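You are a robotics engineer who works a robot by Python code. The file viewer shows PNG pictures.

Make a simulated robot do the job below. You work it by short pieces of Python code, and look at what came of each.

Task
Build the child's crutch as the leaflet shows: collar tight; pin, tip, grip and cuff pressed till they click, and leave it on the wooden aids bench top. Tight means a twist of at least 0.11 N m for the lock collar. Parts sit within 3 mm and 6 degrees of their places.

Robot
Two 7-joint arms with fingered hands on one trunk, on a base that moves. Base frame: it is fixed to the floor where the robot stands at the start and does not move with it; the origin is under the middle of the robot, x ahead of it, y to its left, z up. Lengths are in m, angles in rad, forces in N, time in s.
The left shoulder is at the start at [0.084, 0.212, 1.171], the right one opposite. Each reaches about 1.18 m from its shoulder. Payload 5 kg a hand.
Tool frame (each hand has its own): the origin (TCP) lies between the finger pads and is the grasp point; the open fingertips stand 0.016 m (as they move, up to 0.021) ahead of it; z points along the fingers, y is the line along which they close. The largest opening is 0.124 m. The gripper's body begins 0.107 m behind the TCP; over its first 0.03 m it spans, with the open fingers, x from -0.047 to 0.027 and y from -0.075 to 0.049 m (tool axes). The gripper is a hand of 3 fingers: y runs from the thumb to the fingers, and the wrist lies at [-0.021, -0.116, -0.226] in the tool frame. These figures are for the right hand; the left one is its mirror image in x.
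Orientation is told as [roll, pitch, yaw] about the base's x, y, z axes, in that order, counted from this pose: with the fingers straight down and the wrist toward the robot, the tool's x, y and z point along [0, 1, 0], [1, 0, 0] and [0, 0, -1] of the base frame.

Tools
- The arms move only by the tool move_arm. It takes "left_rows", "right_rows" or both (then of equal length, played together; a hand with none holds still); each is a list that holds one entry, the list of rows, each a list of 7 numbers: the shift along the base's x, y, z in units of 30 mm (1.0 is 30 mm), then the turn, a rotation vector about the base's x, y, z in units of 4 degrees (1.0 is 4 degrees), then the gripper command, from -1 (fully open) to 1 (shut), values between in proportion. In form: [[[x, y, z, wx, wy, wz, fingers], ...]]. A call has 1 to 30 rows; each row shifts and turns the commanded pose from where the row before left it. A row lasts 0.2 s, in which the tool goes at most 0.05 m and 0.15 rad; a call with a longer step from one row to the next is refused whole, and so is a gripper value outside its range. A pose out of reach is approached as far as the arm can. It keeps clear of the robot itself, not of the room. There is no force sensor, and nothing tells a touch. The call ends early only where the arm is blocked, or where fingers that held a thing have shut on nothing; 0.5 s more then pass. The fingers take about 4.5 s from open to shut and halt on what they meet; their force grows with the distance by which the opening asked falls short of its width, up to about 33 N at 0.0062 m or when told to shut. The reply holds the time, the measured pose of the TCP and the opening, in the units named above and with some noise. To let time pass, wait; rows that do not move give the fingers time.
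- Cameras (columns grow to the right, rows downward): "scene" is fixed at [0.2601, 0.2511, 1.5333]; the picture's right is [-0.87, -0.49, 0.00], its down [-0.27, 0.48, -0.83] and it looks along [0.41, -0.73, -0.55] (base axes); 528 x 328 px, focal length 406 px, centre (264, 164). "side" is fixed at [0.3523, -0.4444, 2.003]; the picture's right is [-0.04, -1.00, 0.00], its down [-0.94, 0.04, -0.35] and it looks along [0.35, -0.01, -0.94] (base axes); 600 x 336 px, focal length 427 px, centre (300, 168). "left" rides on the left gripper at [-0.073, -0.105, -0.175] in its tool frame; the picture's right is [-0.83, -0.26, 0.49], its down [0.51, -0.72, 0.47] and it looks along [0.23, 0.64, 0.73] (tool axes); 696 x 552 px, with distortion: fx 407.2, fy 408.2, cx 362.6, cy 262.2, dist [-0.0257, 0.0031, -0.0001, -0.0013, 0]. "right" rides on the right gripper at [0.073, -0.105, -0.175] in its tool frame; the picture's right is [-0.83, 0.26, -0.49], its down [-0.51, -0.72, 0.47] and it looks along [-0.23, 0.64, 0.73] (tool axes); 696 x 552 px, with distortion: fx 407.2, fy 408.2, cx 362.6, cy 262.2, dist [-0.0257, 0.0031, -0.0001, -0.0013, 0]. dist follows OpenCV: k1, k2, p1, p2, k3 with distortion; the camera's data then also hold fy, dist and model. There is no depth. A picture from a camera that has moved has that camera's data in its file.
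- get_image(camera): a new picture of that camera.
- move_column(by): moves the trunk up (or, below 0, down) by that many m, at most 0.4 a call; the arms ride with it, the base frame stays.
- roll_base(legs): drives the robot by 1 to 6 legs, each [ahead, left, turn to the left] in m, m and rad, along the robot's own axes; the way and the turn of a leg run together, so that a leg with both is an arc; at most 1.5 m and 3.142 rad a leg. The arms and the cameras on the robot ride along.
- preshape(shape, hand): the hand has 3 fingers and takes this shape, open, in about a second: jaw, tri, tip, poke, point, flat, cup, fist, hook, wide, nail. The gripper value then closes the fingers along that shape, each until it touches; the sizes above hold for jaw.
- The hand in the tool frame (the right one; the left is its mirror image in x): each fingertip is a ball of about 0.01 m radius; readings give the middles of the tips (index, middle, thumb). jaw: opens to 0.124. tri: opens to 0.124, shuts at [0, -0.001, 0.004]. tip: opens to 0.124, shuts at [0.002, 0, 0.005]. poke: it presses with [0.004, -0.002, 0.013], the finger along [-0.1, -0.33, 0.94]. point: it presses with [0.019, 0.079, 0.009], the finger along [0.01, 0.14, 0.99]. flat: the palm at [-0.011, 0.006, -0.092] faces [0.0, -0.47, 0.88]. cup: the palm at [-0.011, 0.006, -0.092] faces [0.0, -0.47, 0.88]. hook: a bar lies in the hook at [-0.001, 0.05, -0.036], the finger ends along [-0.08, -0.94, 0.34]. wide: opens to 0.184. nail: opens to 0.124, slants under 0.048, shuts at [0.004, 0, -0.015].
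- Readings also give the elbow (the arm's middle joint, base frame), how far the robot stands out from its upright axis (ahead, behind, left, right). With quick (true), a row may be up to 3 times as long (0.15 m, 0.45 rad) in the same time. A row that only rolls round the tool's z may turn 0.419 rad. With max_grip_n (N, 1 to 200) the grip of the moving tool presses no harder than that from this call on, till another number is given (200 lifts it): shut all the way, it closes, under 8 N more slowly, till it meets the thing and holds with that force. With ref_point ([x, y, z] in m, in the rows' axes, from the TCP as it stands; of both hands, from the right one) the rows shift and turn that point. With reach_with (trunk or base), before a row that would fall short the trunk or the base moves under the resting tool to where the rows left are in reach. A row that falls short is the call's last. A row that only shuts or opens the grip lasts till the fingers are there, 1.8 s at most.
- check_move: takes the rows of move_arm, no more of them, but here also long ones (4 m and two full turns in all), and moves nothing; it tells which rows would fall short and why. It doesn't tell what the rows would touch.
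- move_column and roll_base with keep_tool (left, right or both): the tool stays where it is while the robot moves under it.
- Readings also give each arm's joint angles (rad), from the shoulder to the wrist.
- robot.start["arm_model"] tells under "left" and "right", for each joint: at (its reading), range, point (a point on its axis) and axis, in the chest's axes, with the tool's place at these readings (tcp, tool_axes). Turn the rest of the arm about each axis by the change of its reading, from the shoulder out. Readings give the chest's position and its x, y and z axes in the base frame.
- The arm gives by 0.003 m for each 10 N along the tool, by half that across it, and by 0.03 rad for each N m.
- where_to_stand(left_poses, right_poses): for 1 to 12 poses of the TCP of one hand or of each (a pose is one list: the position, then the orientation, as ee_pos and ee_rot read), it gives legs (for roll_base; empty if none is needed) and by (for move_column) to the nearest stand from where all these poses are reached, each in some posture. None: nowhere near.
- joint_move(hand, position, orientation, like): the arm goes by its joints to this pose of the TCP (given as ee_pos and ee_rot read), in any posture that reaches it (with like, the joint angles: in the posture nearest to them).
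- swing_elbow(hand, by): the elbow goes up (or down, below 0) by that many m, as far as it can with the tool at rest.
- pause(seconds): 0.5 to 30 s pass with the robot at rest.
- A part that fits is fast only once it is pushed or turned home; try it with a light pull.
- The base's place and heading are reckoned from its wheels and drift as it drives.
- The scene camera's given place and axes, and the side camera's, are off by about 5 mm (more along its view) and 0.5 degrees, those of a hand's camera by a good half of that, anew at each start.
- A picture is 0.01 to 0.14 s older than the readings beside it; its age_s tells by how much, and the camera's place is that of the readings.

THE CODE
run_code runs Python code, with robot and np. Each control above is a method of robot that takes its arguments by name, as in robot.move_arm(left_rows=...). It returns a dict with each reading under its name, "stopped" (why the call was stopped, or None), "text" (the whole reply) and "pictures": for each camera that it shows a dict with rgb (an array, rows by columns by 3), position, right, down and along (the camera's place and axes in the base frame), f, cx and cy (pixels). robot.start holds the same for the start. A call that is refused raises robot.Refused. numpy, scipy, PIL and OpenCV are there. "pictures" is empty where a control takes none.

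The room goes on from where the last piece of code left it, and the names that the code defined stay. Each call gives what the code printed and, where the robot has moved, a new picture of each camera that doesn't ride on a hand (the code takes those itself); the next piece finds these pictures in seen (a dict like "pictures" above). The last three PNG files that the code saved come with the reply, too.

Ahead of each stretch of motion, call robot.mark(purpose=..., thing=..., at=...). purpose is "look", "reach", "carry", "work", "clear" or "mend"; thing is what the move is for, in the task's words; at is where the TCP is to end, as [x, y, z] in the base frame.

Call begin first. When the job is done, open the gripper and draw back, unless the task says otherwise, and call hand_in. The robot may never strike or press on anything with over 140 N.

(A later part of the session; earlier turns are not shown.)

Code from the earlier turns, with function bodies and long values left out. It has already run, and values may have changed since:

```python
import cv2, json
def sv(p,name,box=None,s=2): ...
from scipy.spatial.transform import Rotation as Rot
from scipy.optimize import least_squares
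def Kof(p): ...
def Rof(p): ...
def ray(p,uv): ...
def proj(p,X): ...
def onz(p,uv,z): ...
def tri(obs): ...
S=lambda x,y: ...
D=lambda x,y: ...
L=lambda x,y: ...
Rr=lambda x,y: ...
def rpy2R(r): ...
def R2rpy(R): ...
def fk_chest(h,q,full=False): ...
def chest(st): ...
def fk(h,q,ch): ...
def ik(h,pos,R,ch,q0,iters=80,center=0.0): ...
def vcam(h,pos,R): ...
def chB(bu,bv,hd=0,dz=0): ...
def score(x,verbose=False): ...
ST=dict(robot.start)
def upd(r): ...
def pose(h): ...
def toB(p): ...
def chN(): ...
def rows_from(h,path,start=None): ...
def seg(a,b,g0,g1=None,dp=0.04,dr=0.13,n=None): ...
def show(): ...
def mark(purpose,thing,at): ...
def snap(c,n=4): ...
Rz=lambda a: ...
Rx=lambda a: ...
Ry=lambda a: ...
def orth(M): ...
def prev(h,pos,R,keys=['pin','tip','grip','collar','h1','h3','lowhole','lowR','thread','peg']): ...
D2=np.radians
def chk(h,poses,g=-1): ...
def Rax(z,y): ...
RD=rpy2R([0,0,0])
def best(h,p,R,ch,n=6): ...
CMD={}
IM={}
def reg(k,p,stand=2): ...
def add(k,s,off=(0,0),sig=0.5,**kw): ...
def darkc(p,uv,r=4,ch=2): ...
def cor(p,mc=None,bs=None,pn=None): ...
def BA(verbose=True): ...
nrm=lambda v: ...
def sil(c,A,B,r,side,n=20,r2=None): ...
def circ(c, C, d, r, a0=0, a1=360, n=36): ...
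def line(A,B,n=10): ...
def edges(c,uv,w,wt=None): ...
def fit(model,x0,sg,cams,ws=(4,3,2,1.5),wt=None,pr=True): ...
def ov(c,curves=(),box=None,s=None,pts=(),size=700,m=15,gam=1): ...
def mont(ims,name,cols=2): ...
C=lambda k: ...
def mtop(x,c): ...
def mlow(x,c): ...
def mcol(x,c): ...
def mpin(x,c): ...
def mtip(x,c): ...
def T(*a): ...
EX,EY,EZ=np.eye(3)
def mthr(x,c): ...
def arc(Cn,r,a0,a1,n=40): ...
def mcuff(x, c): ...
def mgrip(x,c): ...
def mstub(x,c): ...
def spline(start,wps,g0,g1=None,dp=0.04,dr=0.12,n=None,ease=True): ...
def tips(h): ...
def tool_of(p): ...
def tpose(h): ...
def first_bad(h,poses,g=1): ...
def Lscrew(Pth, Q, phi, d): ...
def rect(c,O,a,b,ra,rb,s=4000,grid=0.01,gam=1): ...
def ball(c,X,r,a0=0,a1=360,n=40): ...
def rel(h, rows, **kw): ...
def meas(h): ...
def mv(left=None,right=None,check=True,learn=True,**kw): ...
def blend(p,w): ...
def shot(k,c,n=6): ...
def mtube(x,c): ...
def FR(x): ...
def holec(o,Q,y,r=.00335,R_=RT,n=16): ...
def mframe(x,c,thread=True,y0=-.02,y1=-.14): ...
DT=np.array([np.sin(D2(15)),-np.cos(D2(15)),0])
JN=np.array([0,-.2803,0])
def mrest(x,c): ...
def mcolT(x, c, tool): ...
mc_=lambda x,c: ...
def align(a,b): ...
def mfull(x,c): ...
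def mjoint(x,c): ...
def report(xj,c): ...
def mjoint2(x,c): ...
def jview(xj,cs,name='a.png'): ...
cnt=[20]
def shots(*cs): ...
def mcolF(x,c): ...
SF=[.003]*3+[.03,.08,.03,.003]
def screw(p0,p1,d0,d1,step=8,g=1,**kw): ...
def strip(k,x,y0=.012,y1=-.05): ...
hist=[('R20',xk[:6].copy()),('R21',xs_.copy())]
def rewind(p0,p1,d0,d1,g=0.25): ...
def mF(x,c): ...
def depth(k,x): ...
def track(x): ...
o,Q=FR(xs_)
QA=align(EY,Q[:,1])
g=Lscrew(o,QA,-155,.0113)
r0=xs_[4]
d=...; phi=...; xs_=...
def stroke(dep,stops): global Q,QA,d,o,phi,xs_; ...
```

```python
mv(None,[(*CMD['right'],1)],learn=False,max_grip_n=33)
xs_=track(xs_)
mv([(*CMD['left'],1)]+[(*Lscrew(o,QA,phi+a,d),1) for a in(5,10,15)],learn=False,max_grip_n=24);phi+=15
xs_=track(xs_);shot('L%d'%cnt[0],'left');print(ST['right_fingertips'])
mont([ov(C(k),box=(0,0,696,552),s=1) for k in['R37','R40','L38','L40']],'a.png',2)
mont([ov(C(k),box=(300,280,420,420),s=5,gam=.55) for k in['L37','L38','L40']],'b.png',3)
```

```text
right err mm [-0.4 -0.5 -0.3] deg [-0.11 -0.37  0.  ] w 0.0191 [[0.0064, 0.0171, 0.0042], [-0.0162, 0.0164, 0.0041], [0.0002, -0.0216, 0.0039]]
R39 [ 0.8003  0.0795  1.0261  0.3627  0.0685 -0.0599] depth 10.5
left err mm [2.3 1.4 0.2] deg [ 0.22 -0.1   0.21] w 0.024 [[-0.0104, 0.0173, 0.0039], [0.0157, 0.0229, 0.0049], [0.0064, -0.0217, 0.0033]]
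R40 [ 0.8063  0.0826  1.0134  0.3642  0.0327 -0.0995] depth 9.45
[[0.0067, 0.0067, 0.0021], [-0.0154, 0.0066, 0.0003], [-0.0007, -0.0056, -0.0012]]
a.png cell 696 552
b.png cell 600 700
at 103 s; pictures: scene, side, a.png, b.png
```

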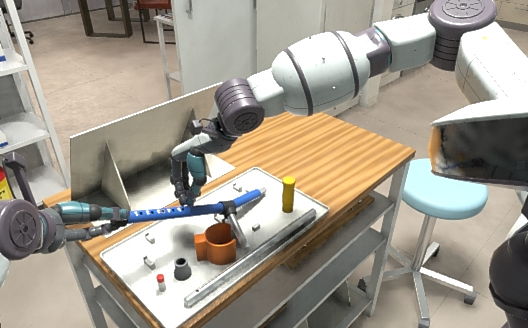

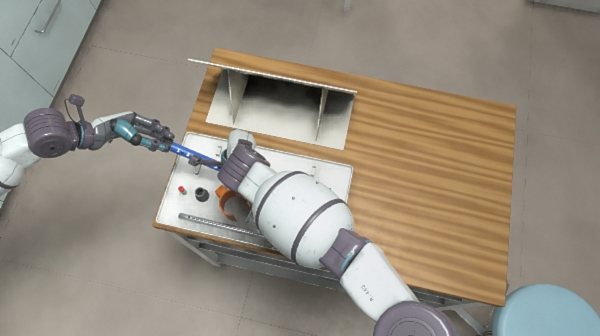

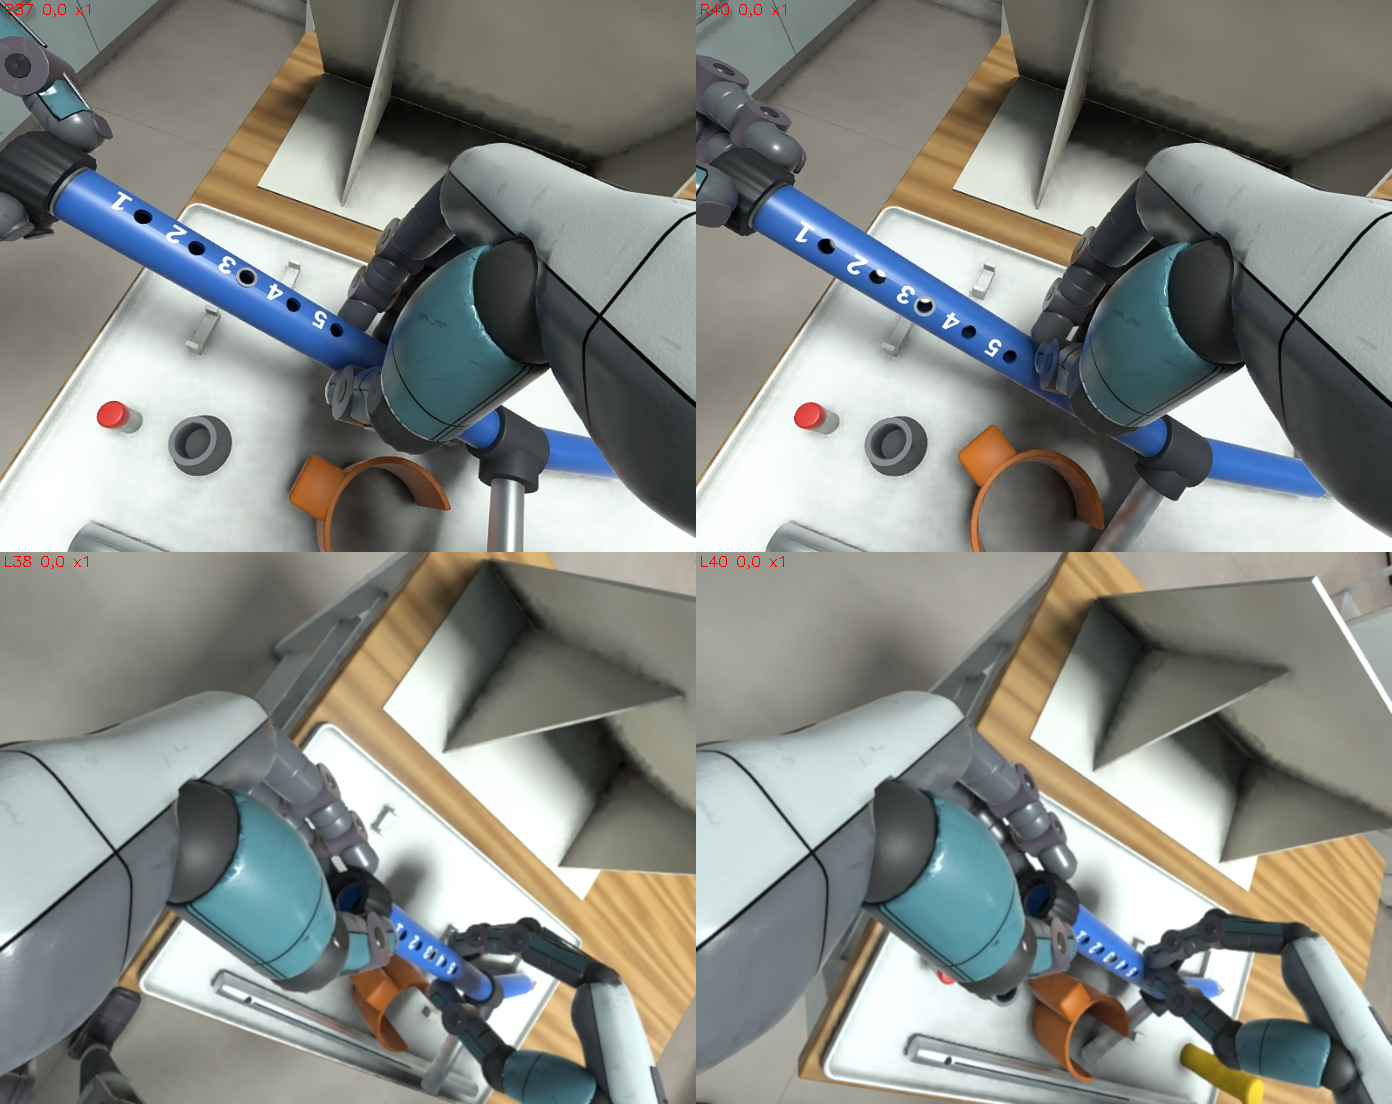

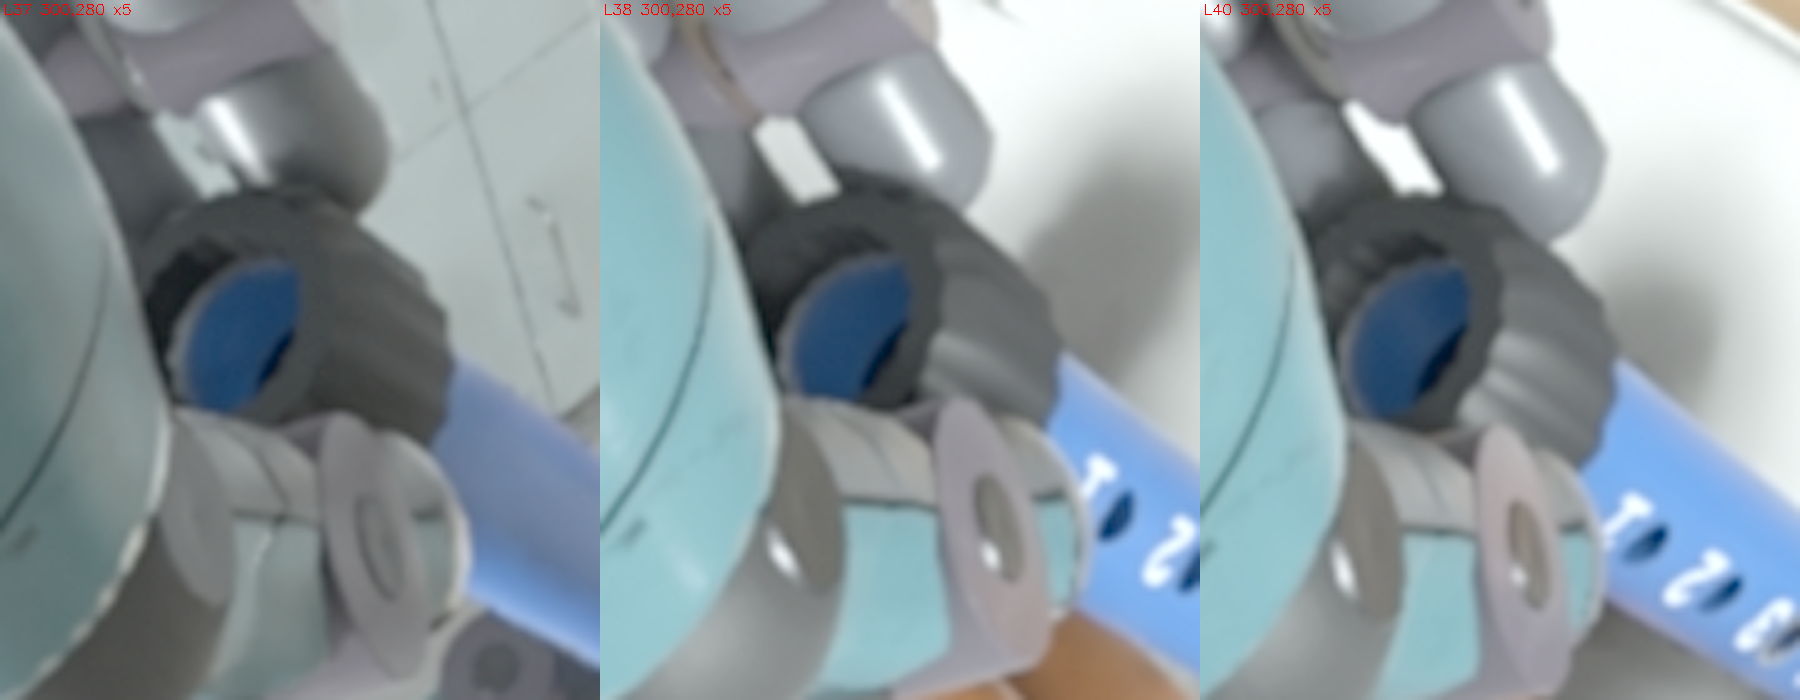

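```python
r,l,s,dd=shots('right','left','scene','side')
def pnpF(obs,x0,sg=(.02,.02,.02,.3,.5,.3)):
    def f(x):
        o,Q=FR(x);return np.concatenate([proj(c,o+Q@np.array(X))-uv for c,X,uv in obs]+[(x-x0)/np.array(sg)])
    rr=least_squares(f,x0);print('pnp',rr.x,rr.fun[:-6].round(1));return rr.x
HL=lambda i:[0,-.0453-.025*(i-1),.0116]
STUB=JN-EX*.1117
obs=[(r,HL(i+1),darkc(r,np.array(uv),7)) for i,uv in enumerate([(131,246),(182,276),(229,305),(273,332),(313,356)])]+[(s,STUB,np.array([245,243])),(s,JN,np.array([227.5,208])),(s,JN+DT*.13,np.array([259,194]))]
xf=pnpF(obs,hist[-2][1][:6])
xf=fit(lambda x,c:mframe(x,c,False,y0=-.03,y1=-.13)+mrest(x,c),xf,SF[:6],[r,l,s],ws=(6,4,2,1.5))
o2,Q2=FR(xf);print('stub end',o2+Q2@STUB,'junction',o2+Q2@JN,'peg end',o2+Q2@(JN+DT*.165));print('tips',[Q2.T@(t-o2) for t in tips('right')])
e=meas('right');print('tube in R tool',e[1].T@(o2+Q2@[0,-.168,0]-e[0]),e[1].T@Q2[:,1])
mont([ov(c,mframe(xf,c,False)+mrest(xf,c),m=60,size=980,gam=.8) for c in(r,l,s)]+[ov(dd,box=(150,120,290,240),s=6)],'a.png')
```

```text
pnp [ 0.7961  0.0831  1.0228  0.3848 -0.4493 -0.1596] [-1.   0.4  2.5 -0.8 -0.9 -1.4 -0.6  1.1 -0.   0.8  2.9  3.1 -0.7 -1.4 -2.3 -1.4]
fit [ 0.7967  0.0829  1.023   0.3897 -0.4888 -0.1743] sd(e-3) [0.1  0.1  0.25 1.32 2.92 0.59] n 518 med 0.47
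stub end [ 0.6798 -0.1444  0.8626] junction [ 0.777  -0.1728  0.9097] peg end [ 0.8029 -0.329   0.8634]
tips [array([ 0.0204, -0.1587,  0.0106]), array([ 0.0228, -0.1805,  0.0138]), array([ 0.0132, -0.1657,  0.0214])]
tube in R tool [-0.0006 -0.0033  0.0247] [ 0.9944  0.001  -0.106 ]
a.png cell 852 801
at 103 s; pictures: a.png
```

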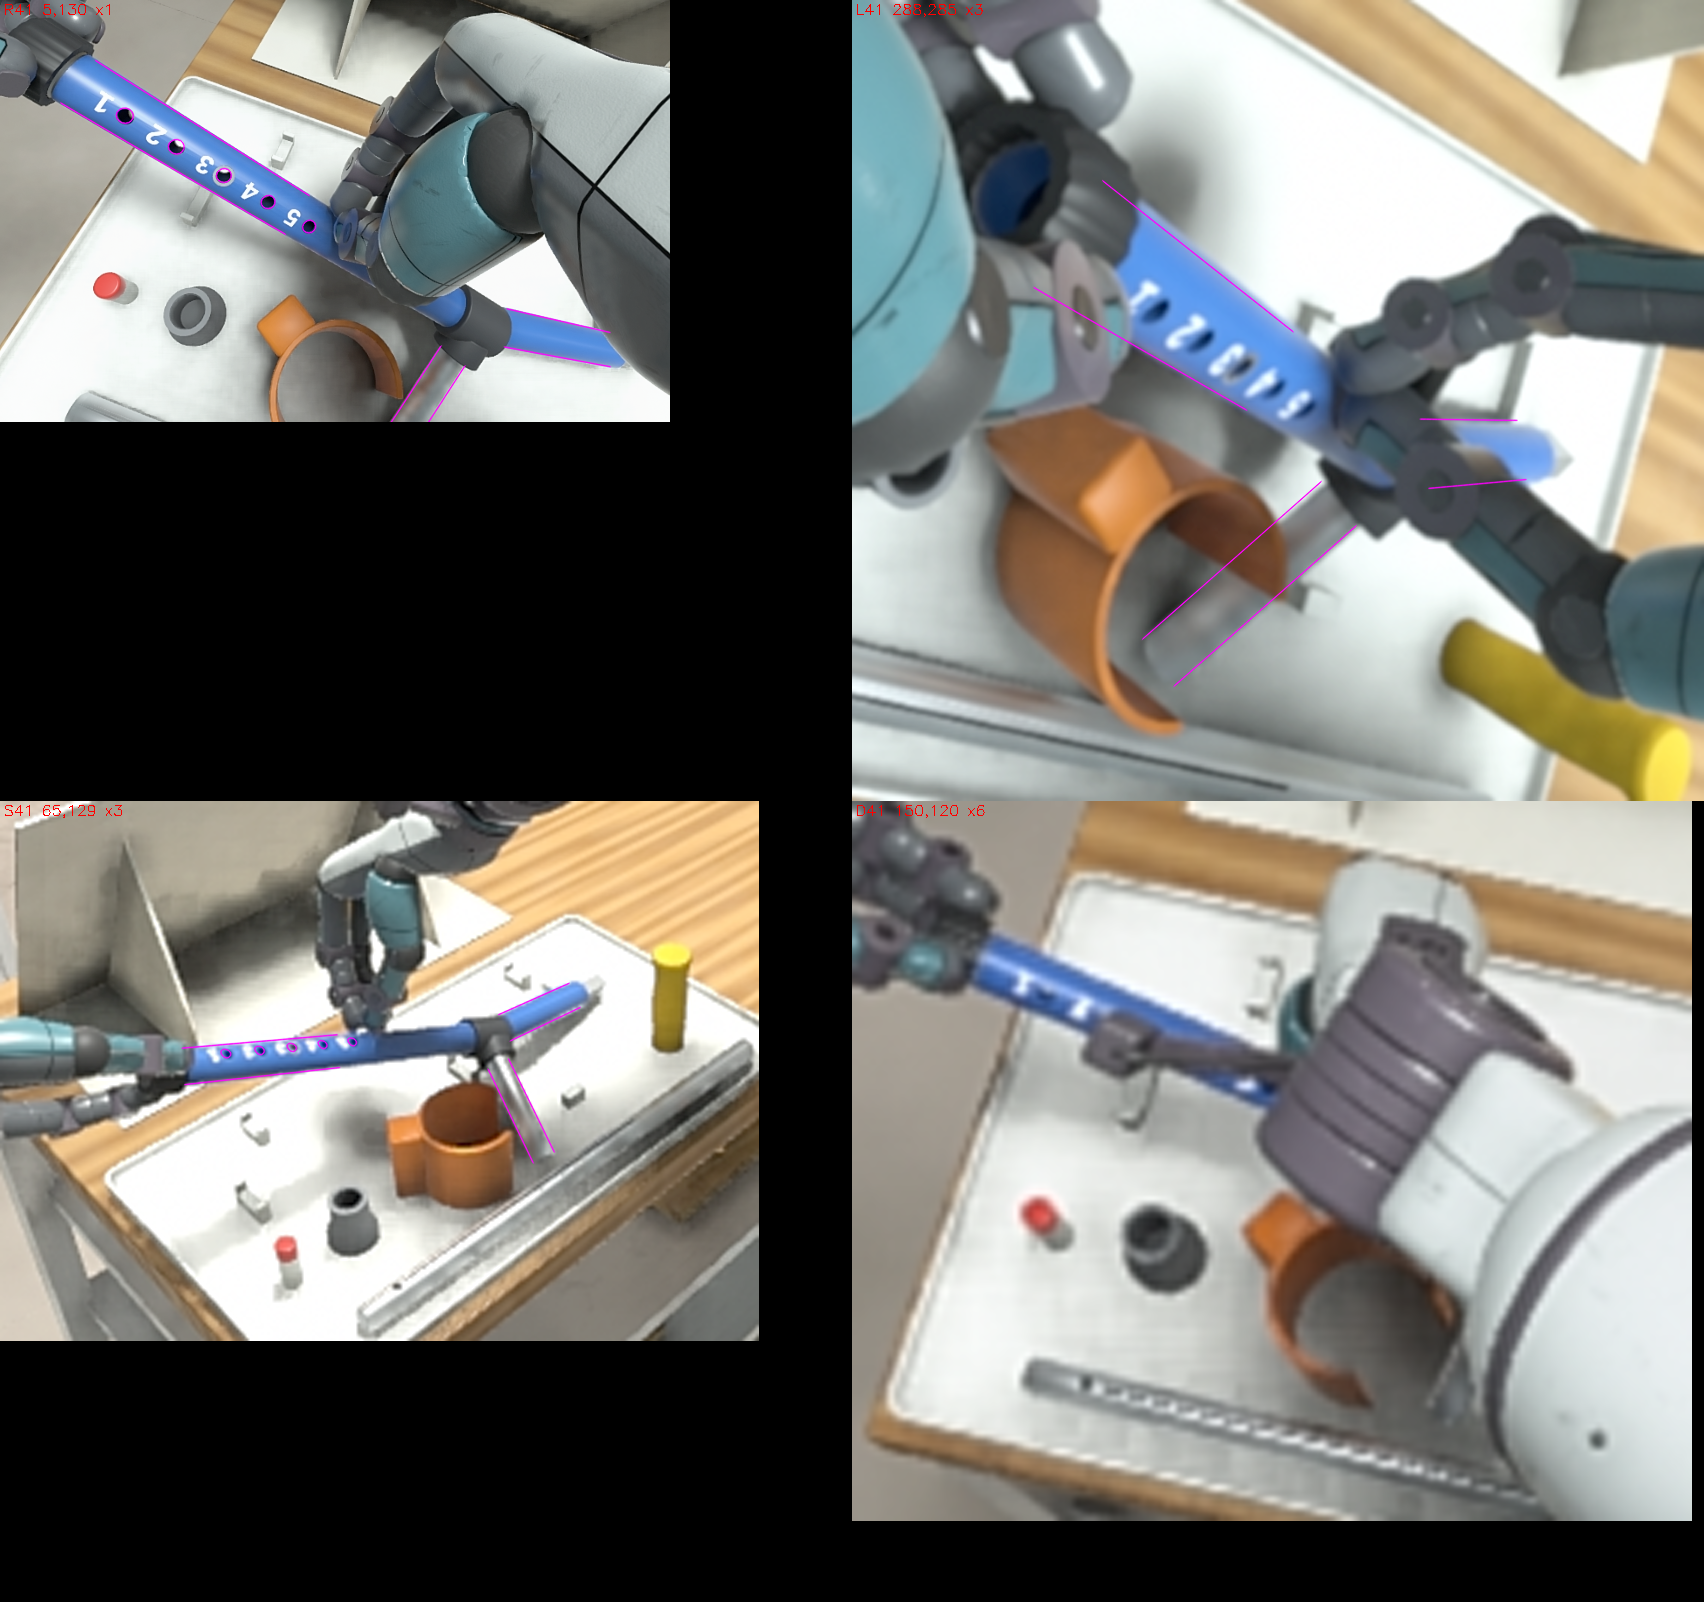

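```python
def camdelta(k0,k1,polys):
    c=C(k0);g0=cv2.cvtColor(IM[k0]['rgb'],cv2.COLOR_RGB2GRAY).astype(np.float32);g1=cv2.cvtColor(IM[k1]['rgb'],cv2.COLOR_RGB2GRAY).astype(np.float32)
    hp=lambda g:cv2.GaussianBlur(g,(0,0),1.2)-cv2.GaussianBlur(g,(0,0),4);g0=hp(g0);g1=hp(g1)
    gm=np.hypot(*np.gradient(g0));Xs=[];I0=[]
    for poly,z in polys:
        m=np.zeros(g0.shape,np.uint8);cv2.fillPoly(m,[np.array(poly,np.int32)],1);ys,xs=np.where((m>0)&(gm>.8))
        n=cv2.undistortPoints(np.c_[xs+.5,ys+.5][:,None],Kof(c),c['dist'])[:,0];v=np.c_[n,np.ones(len(n))]@Rof(c)
        Xs.append(c['position']+v*np.clip((z-c['position'][2])/np.minimum(v[:,2],-1e-3),0,3)[:,None]);I0.append(g0[ys,xs])
    X=np.vstack(Xs);I0=np.concatenate(I0);tp=IM[k0]['ee'][c['name']][0]
    if len(X)>30000: X=X[::2];I0=I0[::2]
    from scipy.ndimage import map_coordinates
    def f(x):
        uv=proj(c,(X-tp-x[:3]/1000)@Rot.from_rotvec(x[3:]/1000).as_matrix()+tp)-.5
        return map_coordinates(g1,[uv[:,1],uv[:,0]],order=1,mode='nearest')-I0
    rr=least_squares(f,np.ones(6)*.1,loss='soft_l1',diff_step=1e-2,x_scale=1.0);return rr.x.round(2),np.abs(rr.fun).mean().round(2)
PR=[([(120,5),(250,5),(200,130),(130,110)],0),([(300,50),(370,60),(345,150),(400,190),(360,240),(200,195)],.852),([(10,470),(110,310),(150,310),(260,400),(260,545),(10,545)],.868)]
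for k in['R36','R38','R39','R41']: print(k,camdelta('R37',k,PR))
for k in['R31','R32','R33','R34','R35']: print(k,camdelta('R30',k,PR))
```

```text
R36 (array([ 0.46, -0.18, -0.43, -0.59,  0.55,  0.23]), np.float32(0.88))
R38 (array([ 0.2 , -0.33, -0.56, -0.26, -5.25, -0.82]), np.float32(1.22))
R39 (array([-0.01,  0.25, -0.27, -0.67, -5.66, -0.55]), np.float32(1.08))
R41 (array([ 0.17, -0.98,  4.21,  1.84, -0.63, -0.87]), np.float32(1.43))
R31 (array([-0.12, -0.  ,  0.21,  0.56, -0.15,  0.61]), np.float32(0.74))
R32 (array([-0.4 ,  0.43,  0.21,  0.23, -0.98,  0.18]), np.float32(0.96))
R33 (array([-0.  ,  0.  ,  0.39,  0.66, -0.82, -0.72]), np.float32(0.87))
R34 (array([-0.11, -0.14,  1.28,  0.37, -2.43, -0.72]), np.float32(1.02))
R35 (array([ 0.05, -0.21,  0.71,  0.75, -1.89,  0.6 ]), np.float32(0.88))
at 103 s; pictures: none, as the robot has not moved
```

```python
def mcuff(x,c):
    u,v,a,zt,ro,ri,sx,sw,zs=x;Q=Rz(a);f=lambda X:X@Q.T+[u,v,0]
    cs=[arc([0,0,zt],ro,25,130),arc([0,0,zt],ro,-130,-25),arc([0,0,zt],ri,-130,130,60),line([sx,-sw*.8,zs],[sx,sw*.8,zs]),line([ro,sw,zs],[sx-.002,sw,zs]),line([ro,-sw,zs],[sx-.002,-sw,zs])]
    return [f(X) for X in cs]
cams=[C(k) for k in['L4','R0','R4','L3','R10']]
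xcf0=fit(mcuff,[.7185,-.1268,1.35,.914,.037,.033,.059,.0135,.913],[.002,.002,.03]+[.001]*6,cams,ws=(2,1.5,1))
s1=onz(r,(297,424),.913);s2=onz(r,(261,456),.913);print(s1,s2);n_=nrm(np.cross(s2-s1,EZ));n_*=np.sign(n_[1]);cc=(s1+s2)/2-n_*xcf0[6]
xcf=fit(mcuff,np.r_[cc[:2],np.arctan2(n_[1],n_[0]),xcf0[3:]],[.003,.003,.05,.001]+[.0002]*5,[r,s],ws=(4,3,2,1.5,1))
mont([ov(c,mcuff(xcf0,c),size=480) for c in cams[::2]]+[ov(c,mcuff(xcf,c),size=480) for c in(r,s,l)],'a.png',3)
ims=[]
for X in([.801,.035,.862],[.801,-.175,.862],[.716,-.212,.862],[.826,-.305,.86]):
    for k in['R37','S37','L38','R4']:
        ims.append(ov(C(k),pts=[X],m=22 if k[0]=='S' else 40,size=440))
mont(ims,'b.png',4)
```

```text
fit [ 0.7193 -0.1271  1.3982  0.9138  0.0377  0.034   0.0589  0.0137  0.9128] sd(e-3) [0.03 0.05 1.09 0.06 0.03 0.04 0.09 0.04 0.13] n 729 med 0.26
[ 0.7552 -0.0557  0.913 ] [ 0.7321 -0.0424  0.913 ]
fit [ 0.7145 -0.0991  1.0384  0.9154  0.0374  0.0342  0.0587  0.0137  0.9128] sd(e-3) [0.08 0.06 1.93 0.23 0.06 0.07 0.1  0.06 0.18] n 306 med 0.42
a.png cell 452 390
b.png cell 440 440
at 103 s; pictures: a.png, b.png
```

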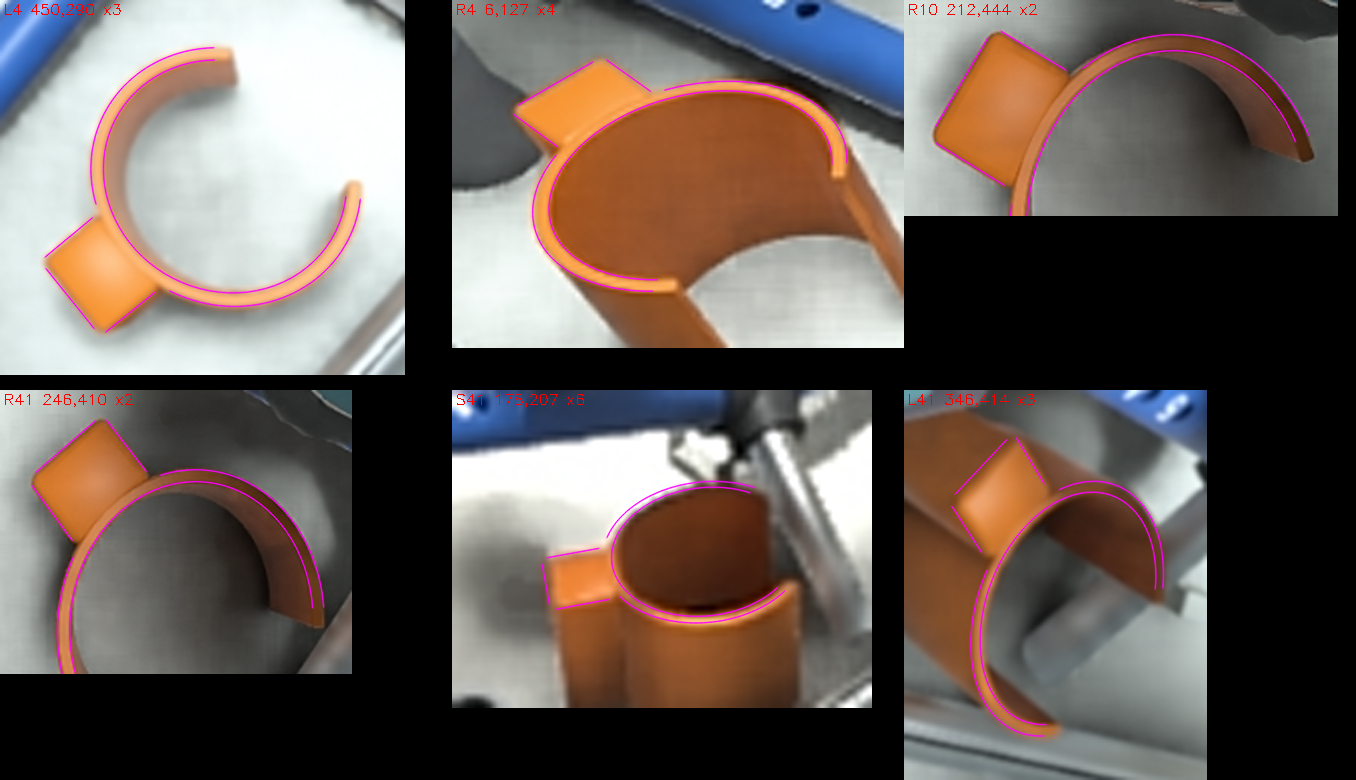

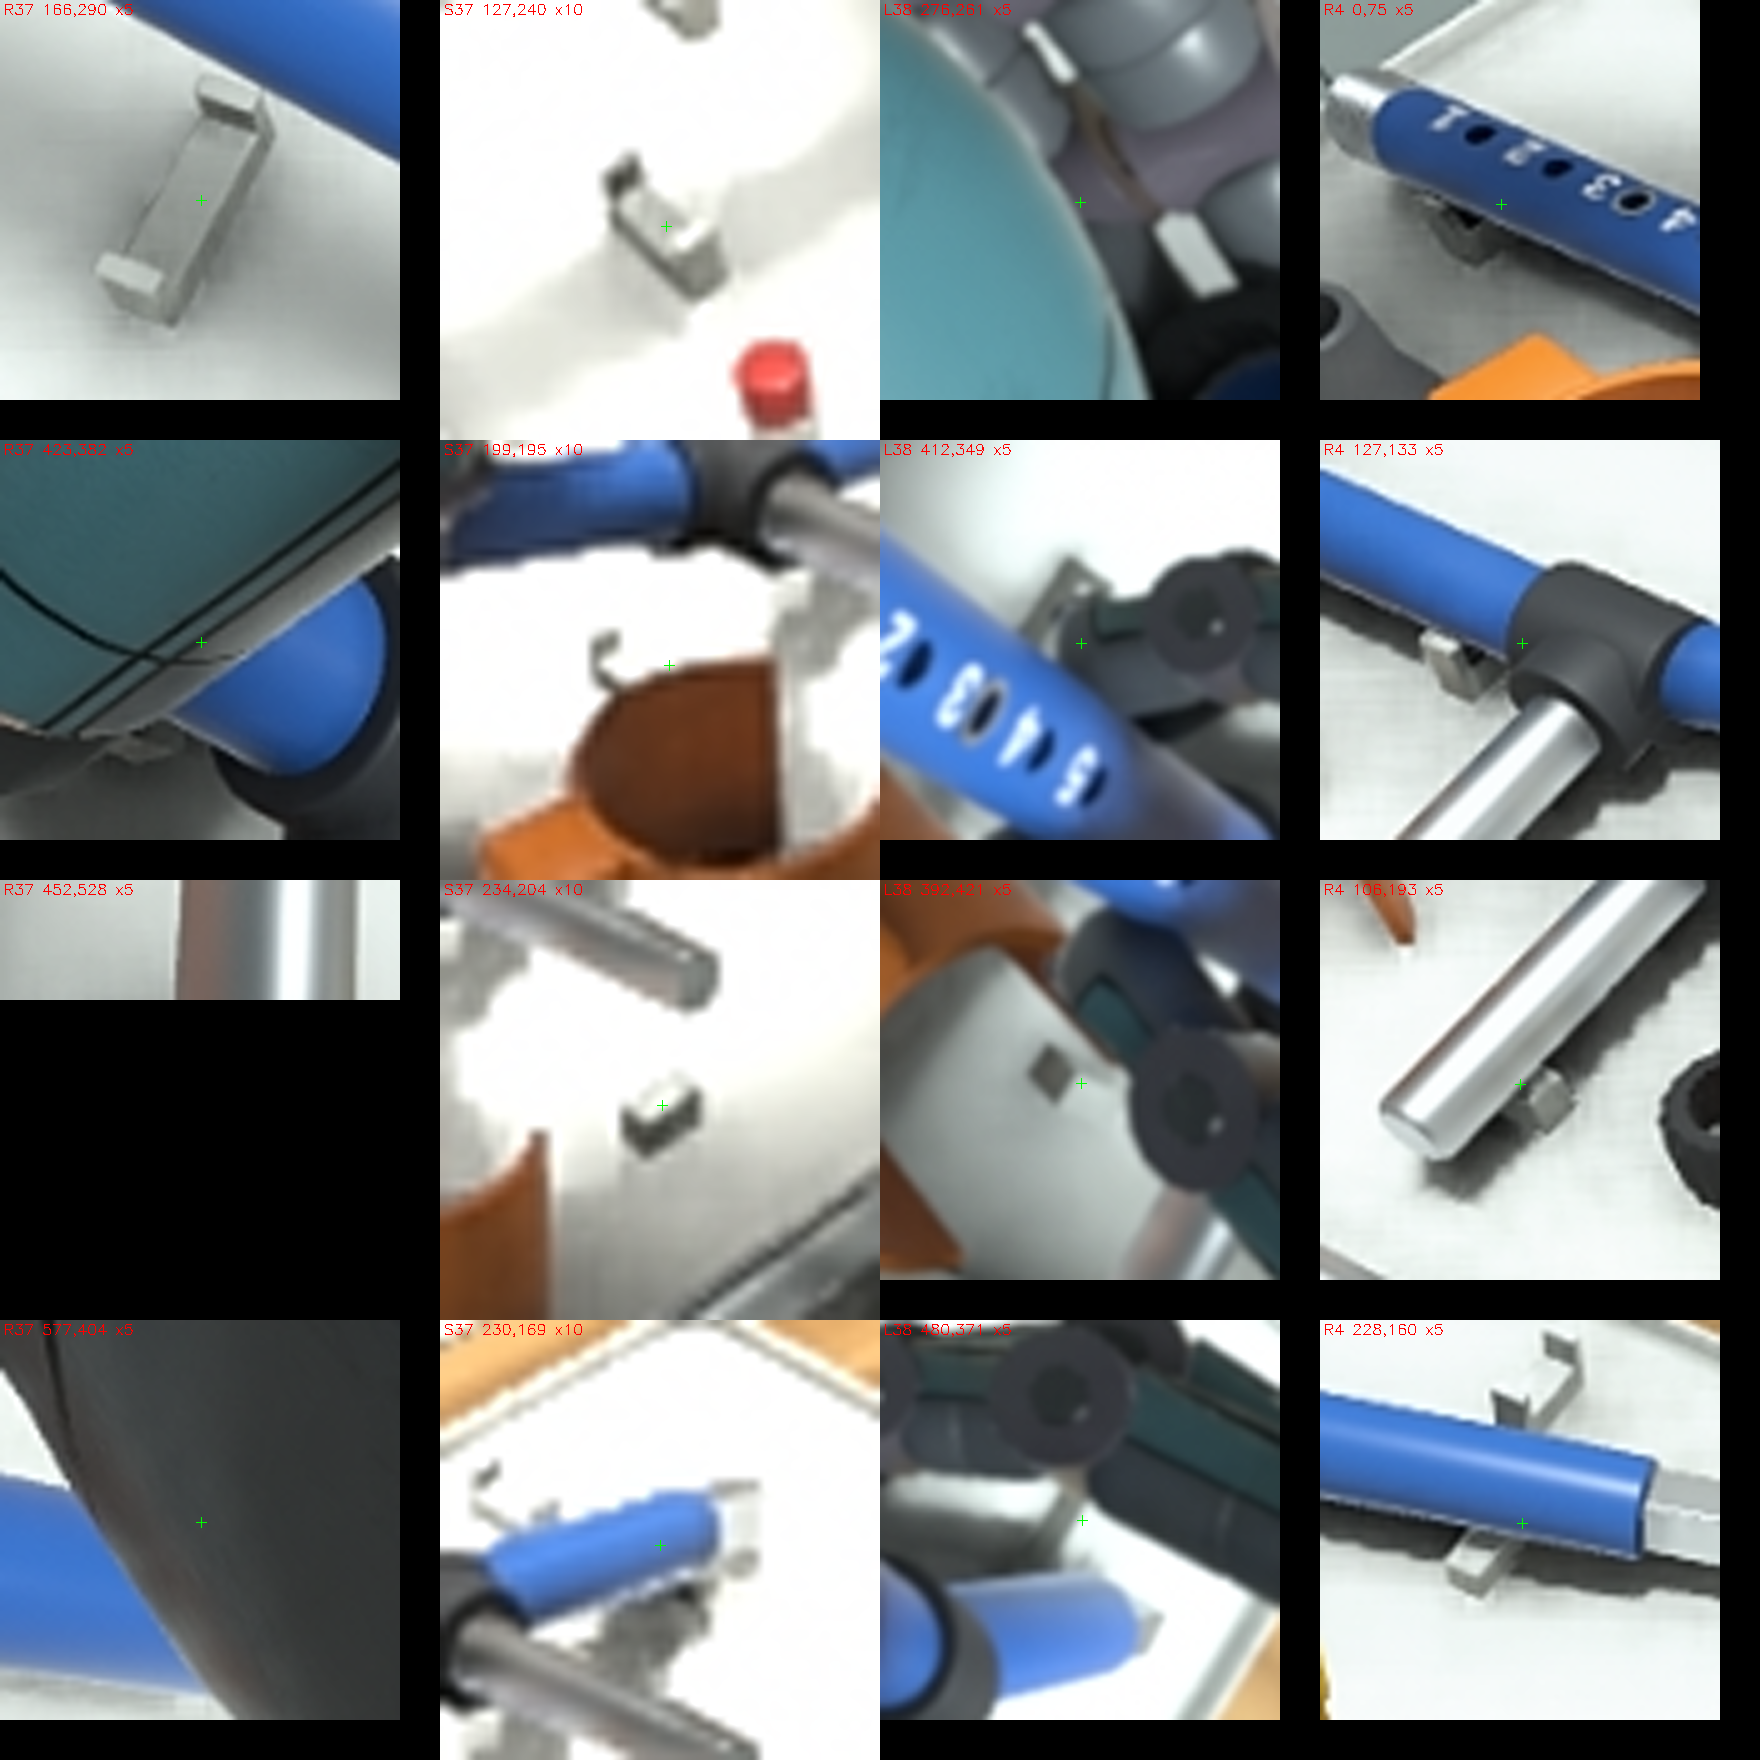

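```python
RF2=Ry(D2(17))@Rx(D2(3))@RD;fT2=np.array([-0.002,-0.0015,0.0015]);YG=-0.200
def Rgrasp(x,up=0):
    o,Q=FR(x);R=Q@RF2;return o+Q[:,1]*YG-R@(fT2+[0,0,up]),R
t=Rgrasp(xf,0.004);print(t[0],np.degrees(R2rpy(t[1])))
mark('mend','upper tube (frame)',t[0])
a=(CMD['right'][0]+[0,0,.008],CMD['right'][1])
mv(None,[(*a,1),(*a,0.3)]+spline(a,[t],0.3,n=7),learn=False,max_grip_n=24)
r,l,s=shots('right','left','scene')
mF2=lambda x,c:mframe(x,c,False,y0=-.03,y1=-.14)+([a[:8] for a in mrest(x,c)[2:]] if c['name']=='right' else mrest(x,c))
xf=fit(mF2,xf,SF[:6],[r,l,s],ws=(10,6,4,2,1.5))
o2,Q2=FR(xf);print('stub end',o2+Q2@STUB,'peg end',o2+Q2@(JN+DT*.165));print('tips',[Q2.T@(t-o2) for t in tips('right')])
mont([ov(c,mF2(xf,c),m=40,size=980,gam=.8) for c in(r,l,s)],'a.png')
```

```text
[ 0.783  -0.1003  0.9482] [27.1894 -9.5977 -8.695 ]
right err mm [-0.5 -0.1 -0.5] deg [-0.16 -0.18 -0.18] w 0.0411 [[0.0076, 0.0318, 0.0047], [-0.0167, 0.0312, 0.0043], [0.0003, -0.0318, 0.0035]]
fit [ 0.7976  0.0805  1.0271  0.3897 -0.4503 -0.1787] sd(e-3) [0.18 0.13 0.2  1.22 3.47 0.85] n 419 med 0.54
stub end [ 0.6755 -0.1466  0.8705] peg end [ 0.7992 -0.3308  0.866 ]
tips [array([ 0.0313, -0.1893, -0.0137]), array([ 0.0307, -0.2136, -0.0144]), array([-0.03  , -0.1974,  0.0031])]
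a.png cell 924 968
at 106 s; pictures: scene, side, a.png
```

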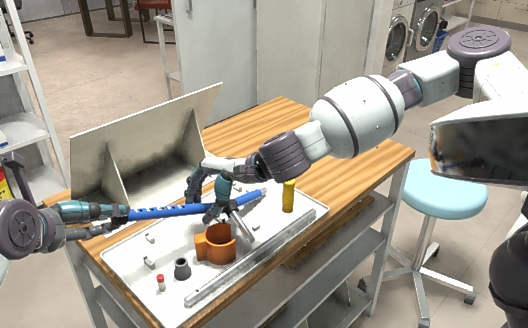

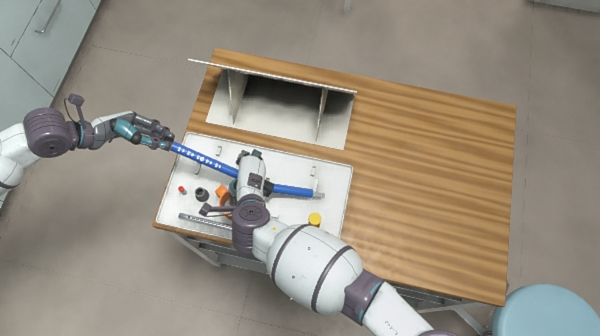

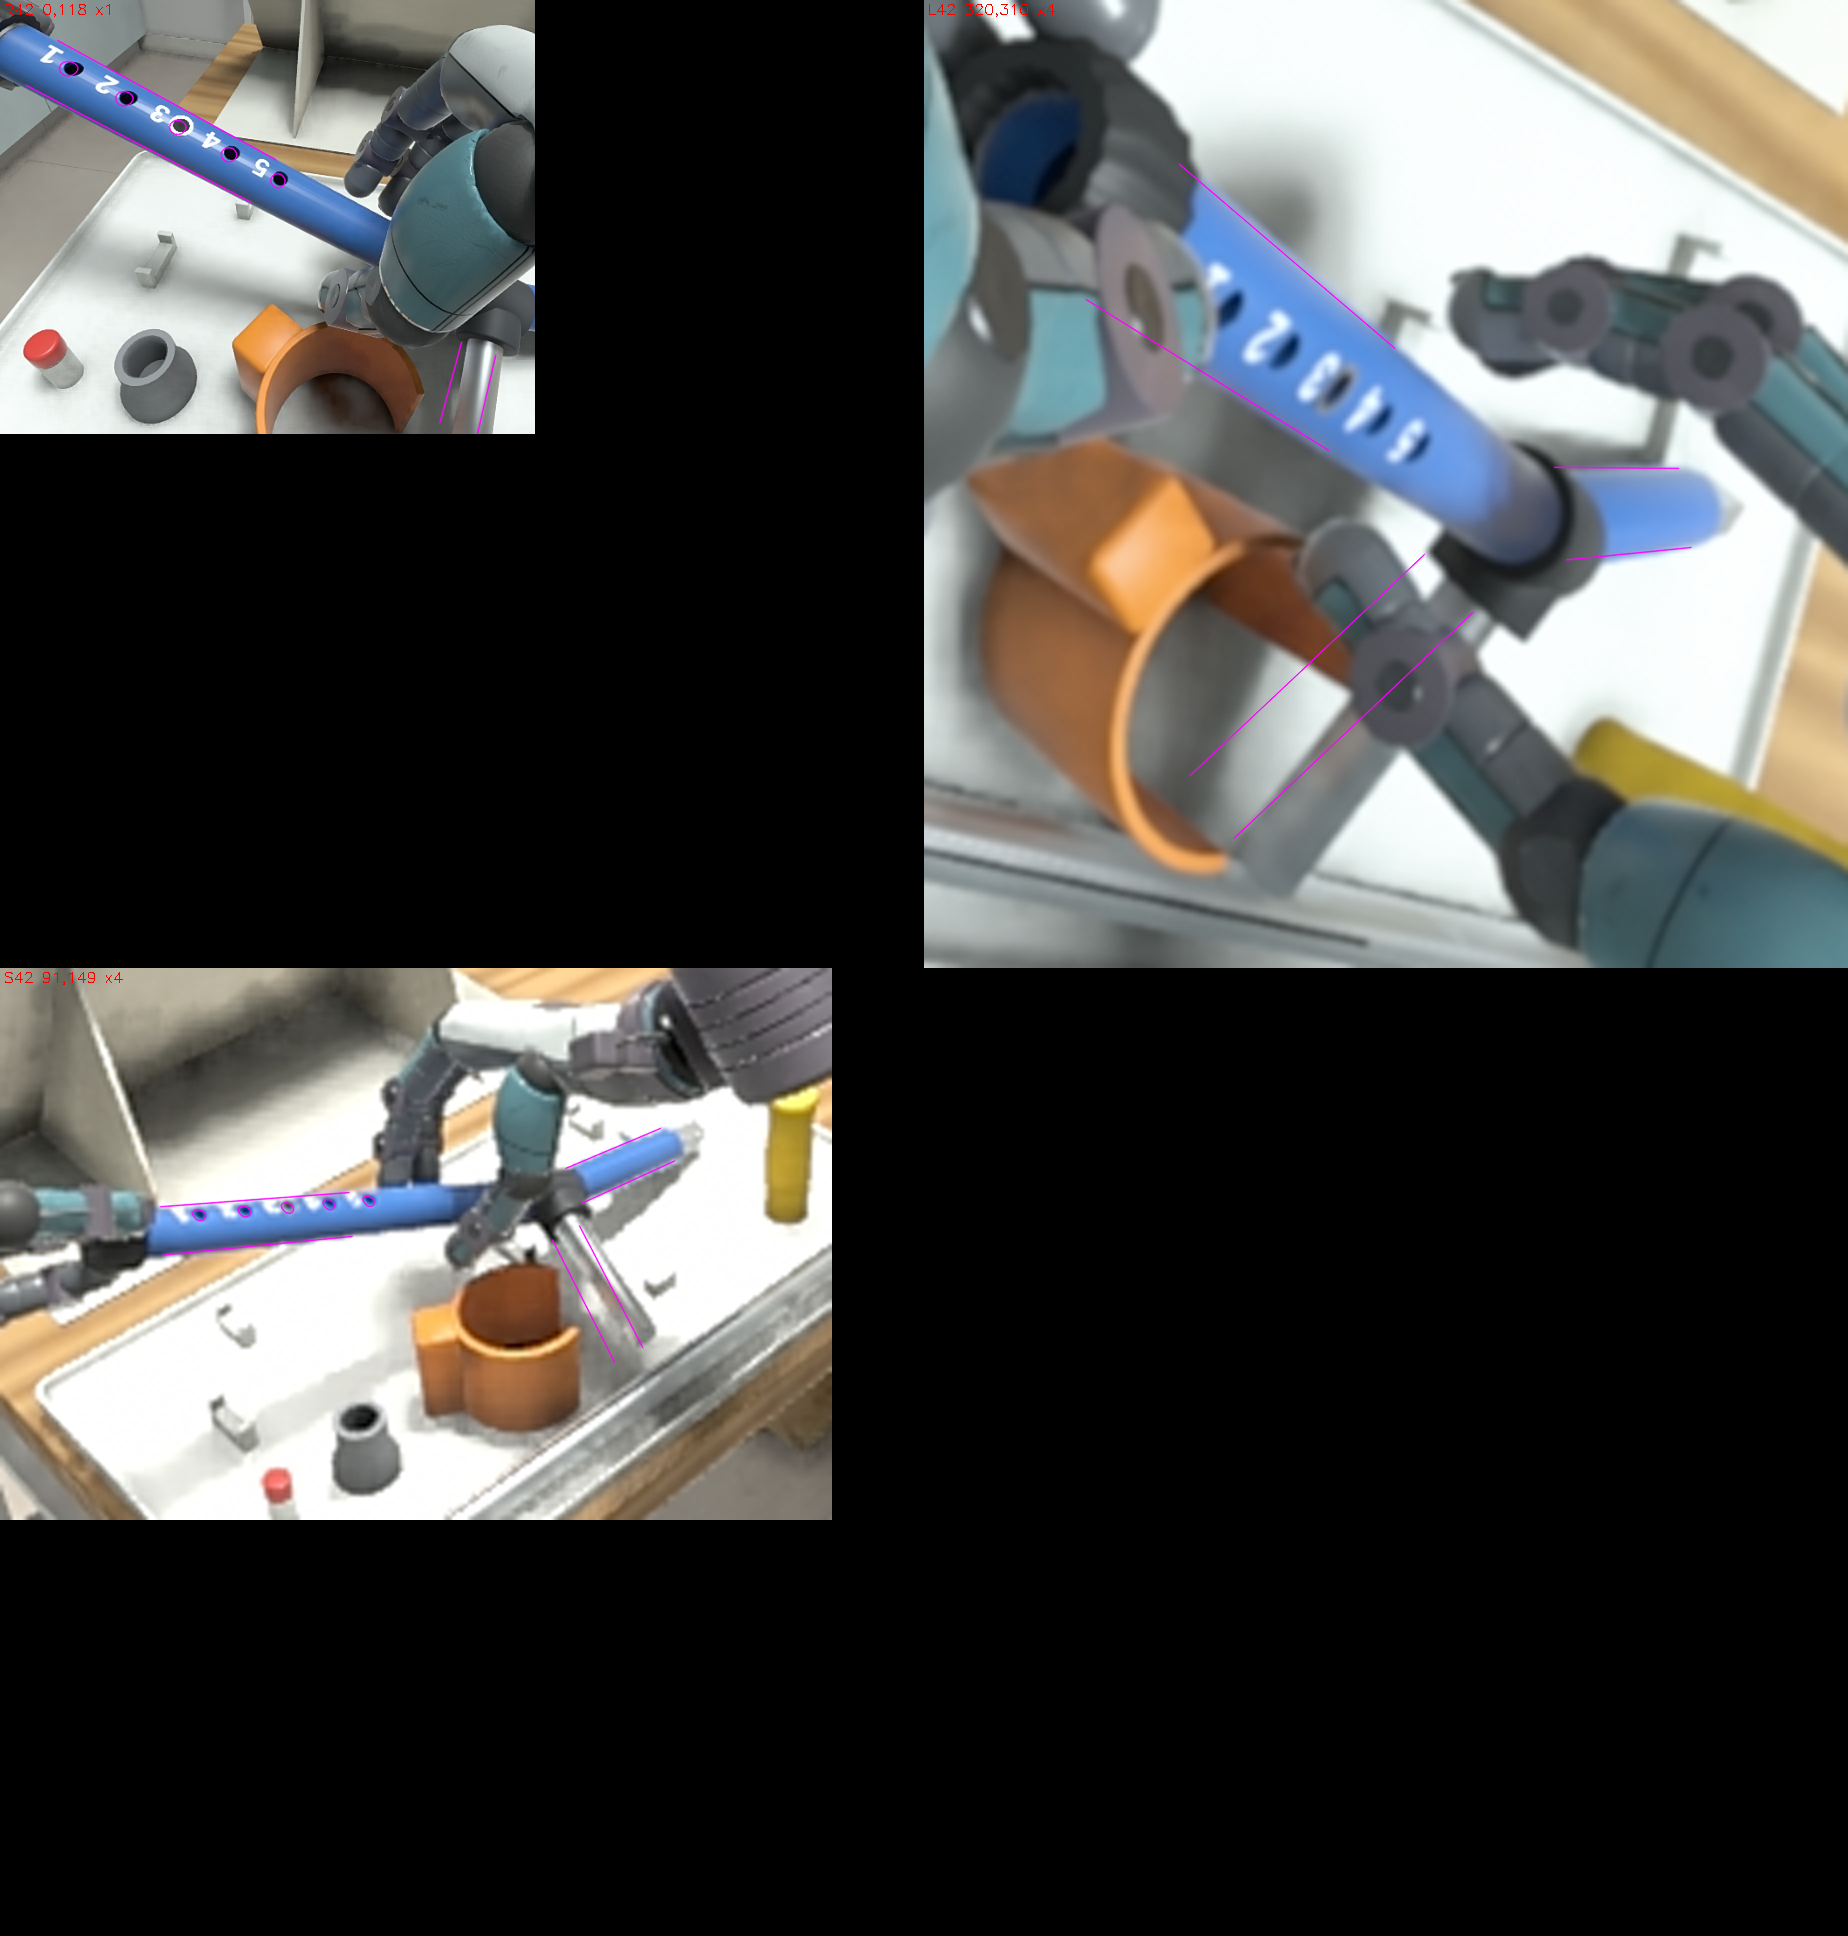

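```python
obs=[(r,HL(i+1),darkc(r,np.array(uv)+[0,118],7)) for i,uv in enumerate([(74,68),(129,98),(182,126),(232,153),(280,178)])]+[(s,STUB,np.array([91+643/4,149+(1338-968)/4])),(l,STUB,np.array([320+(1262-924)/4,310+868/4])),(l,JN+DT*.13,np.array([320+(1685-924)/4,310+508/4]))]
xf=pnpF(obs,xf);xf=fit(mF2,xf,SF[:6],[r,l,s],ws=(5,3,2,1.5))
o2,Q2=FR(xf);print('stub end',o2+Q2@STUB,'peg end',o2+Q2@(JN+DT*.165));print(ST['left_fingertips'])
e=meas('right');print('tube in R tool',e[1].T@(o2+Q2@[0,YG,0]-e[0]),e[1].T@Q2[:,1], 'hand in frame',np.degrees(R2rpy(Q2.T@e[1])))
Rg=CMD['right'][1];t=(o2+Q2[:,1]*YG-Rg@fT2,Rg)
mv(None,[(*t,0.3),(*t,0.3),(*t,1),(*t,1)],learn=False,max_grip_n=26)
r,l,s=shots('right','left','scene');kref=r['key']
xf=fit(mF2,xf,SF[:6],[r,l,s],ws=(10,6,4,2,1.5))
def inR(xf):
    o2,Q2=FR(xf);e=meas('right');y=(e[0]-o2)@Q2[:,1];print('at y',round(y,4),'tube in R tool',e[1].T@(o2+Q2[:,1]*y-e[0]),e[1].T@Q2[:,1],'hand in frame',np.degrees(R2rpy(Q2.T@e[1])).round(1),'stub',o2+Q2@STUB,'peg',o2+Q2@(JN+DT*.165))
inR(xf)
mont([ov(c,mF2(xf,c),m=30,size=900,gam=.8) for c in(r,l)],'a.png')
```

```text
pnp [ 0.7978  0.0807  1.0235  0.3804 -0.308  -0.1489] [-0.2  1.1  0.9  0.4 -1.2 -2.4 -0.3  0.1  1.   0.6  1.1 -0.4 -1.3  0.5  0.3 -0.7]
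fit [ 0.7985  0.0804  1.0251  0.3859 -0.2969 -0.1529] sd(e-3) [0.15 0.1  0.16 1.01 2.64 0.77] n 472 med 0.4
stub end [ 0.6676 -0.1536  0.8868] peg end [ 0.7992 -0.3308  0.8639]
[[-0.0081, 0.0187, 0.0048], [0.0157, 0.0209, 0.0052], [-0.0006, -0.0232, 0.0047]]
tube in R tool [-0.0026 -0.0019 -0.0008] [0.9977 0.0157 0.0664] hand in frame [3.8985 5.8407 0.9043]
right err mm [0.1 0.4 0.8] deg [-0.12 -0.25 -0.26] w 0.0191 [[0.0075, 0.0192, 0.005], [-0.0147, 0.0206, 0.004], [-0.0006, -0.0202, 0.0032]]
fit [ 0.7987  0.0809  1.0268  0.3899 -0.2761 -0.1513] sd(e-3) [0.16 0.11 0.17 1.07 2.81 0.83] n 470 med 0.56
at y -0.1985 tube in R tool [-0.0001 -0.0018  0.0014] [0.9978 0.0175 0.0646] hand in frame [3.8 4.6 1. ] stub [ 0.6665 -0.1533  0.8899] peg [ 0.7987 -0.3296  0.8635]
a.png cell 633 699
at 108 s; pictures: scene, side, a.png
```

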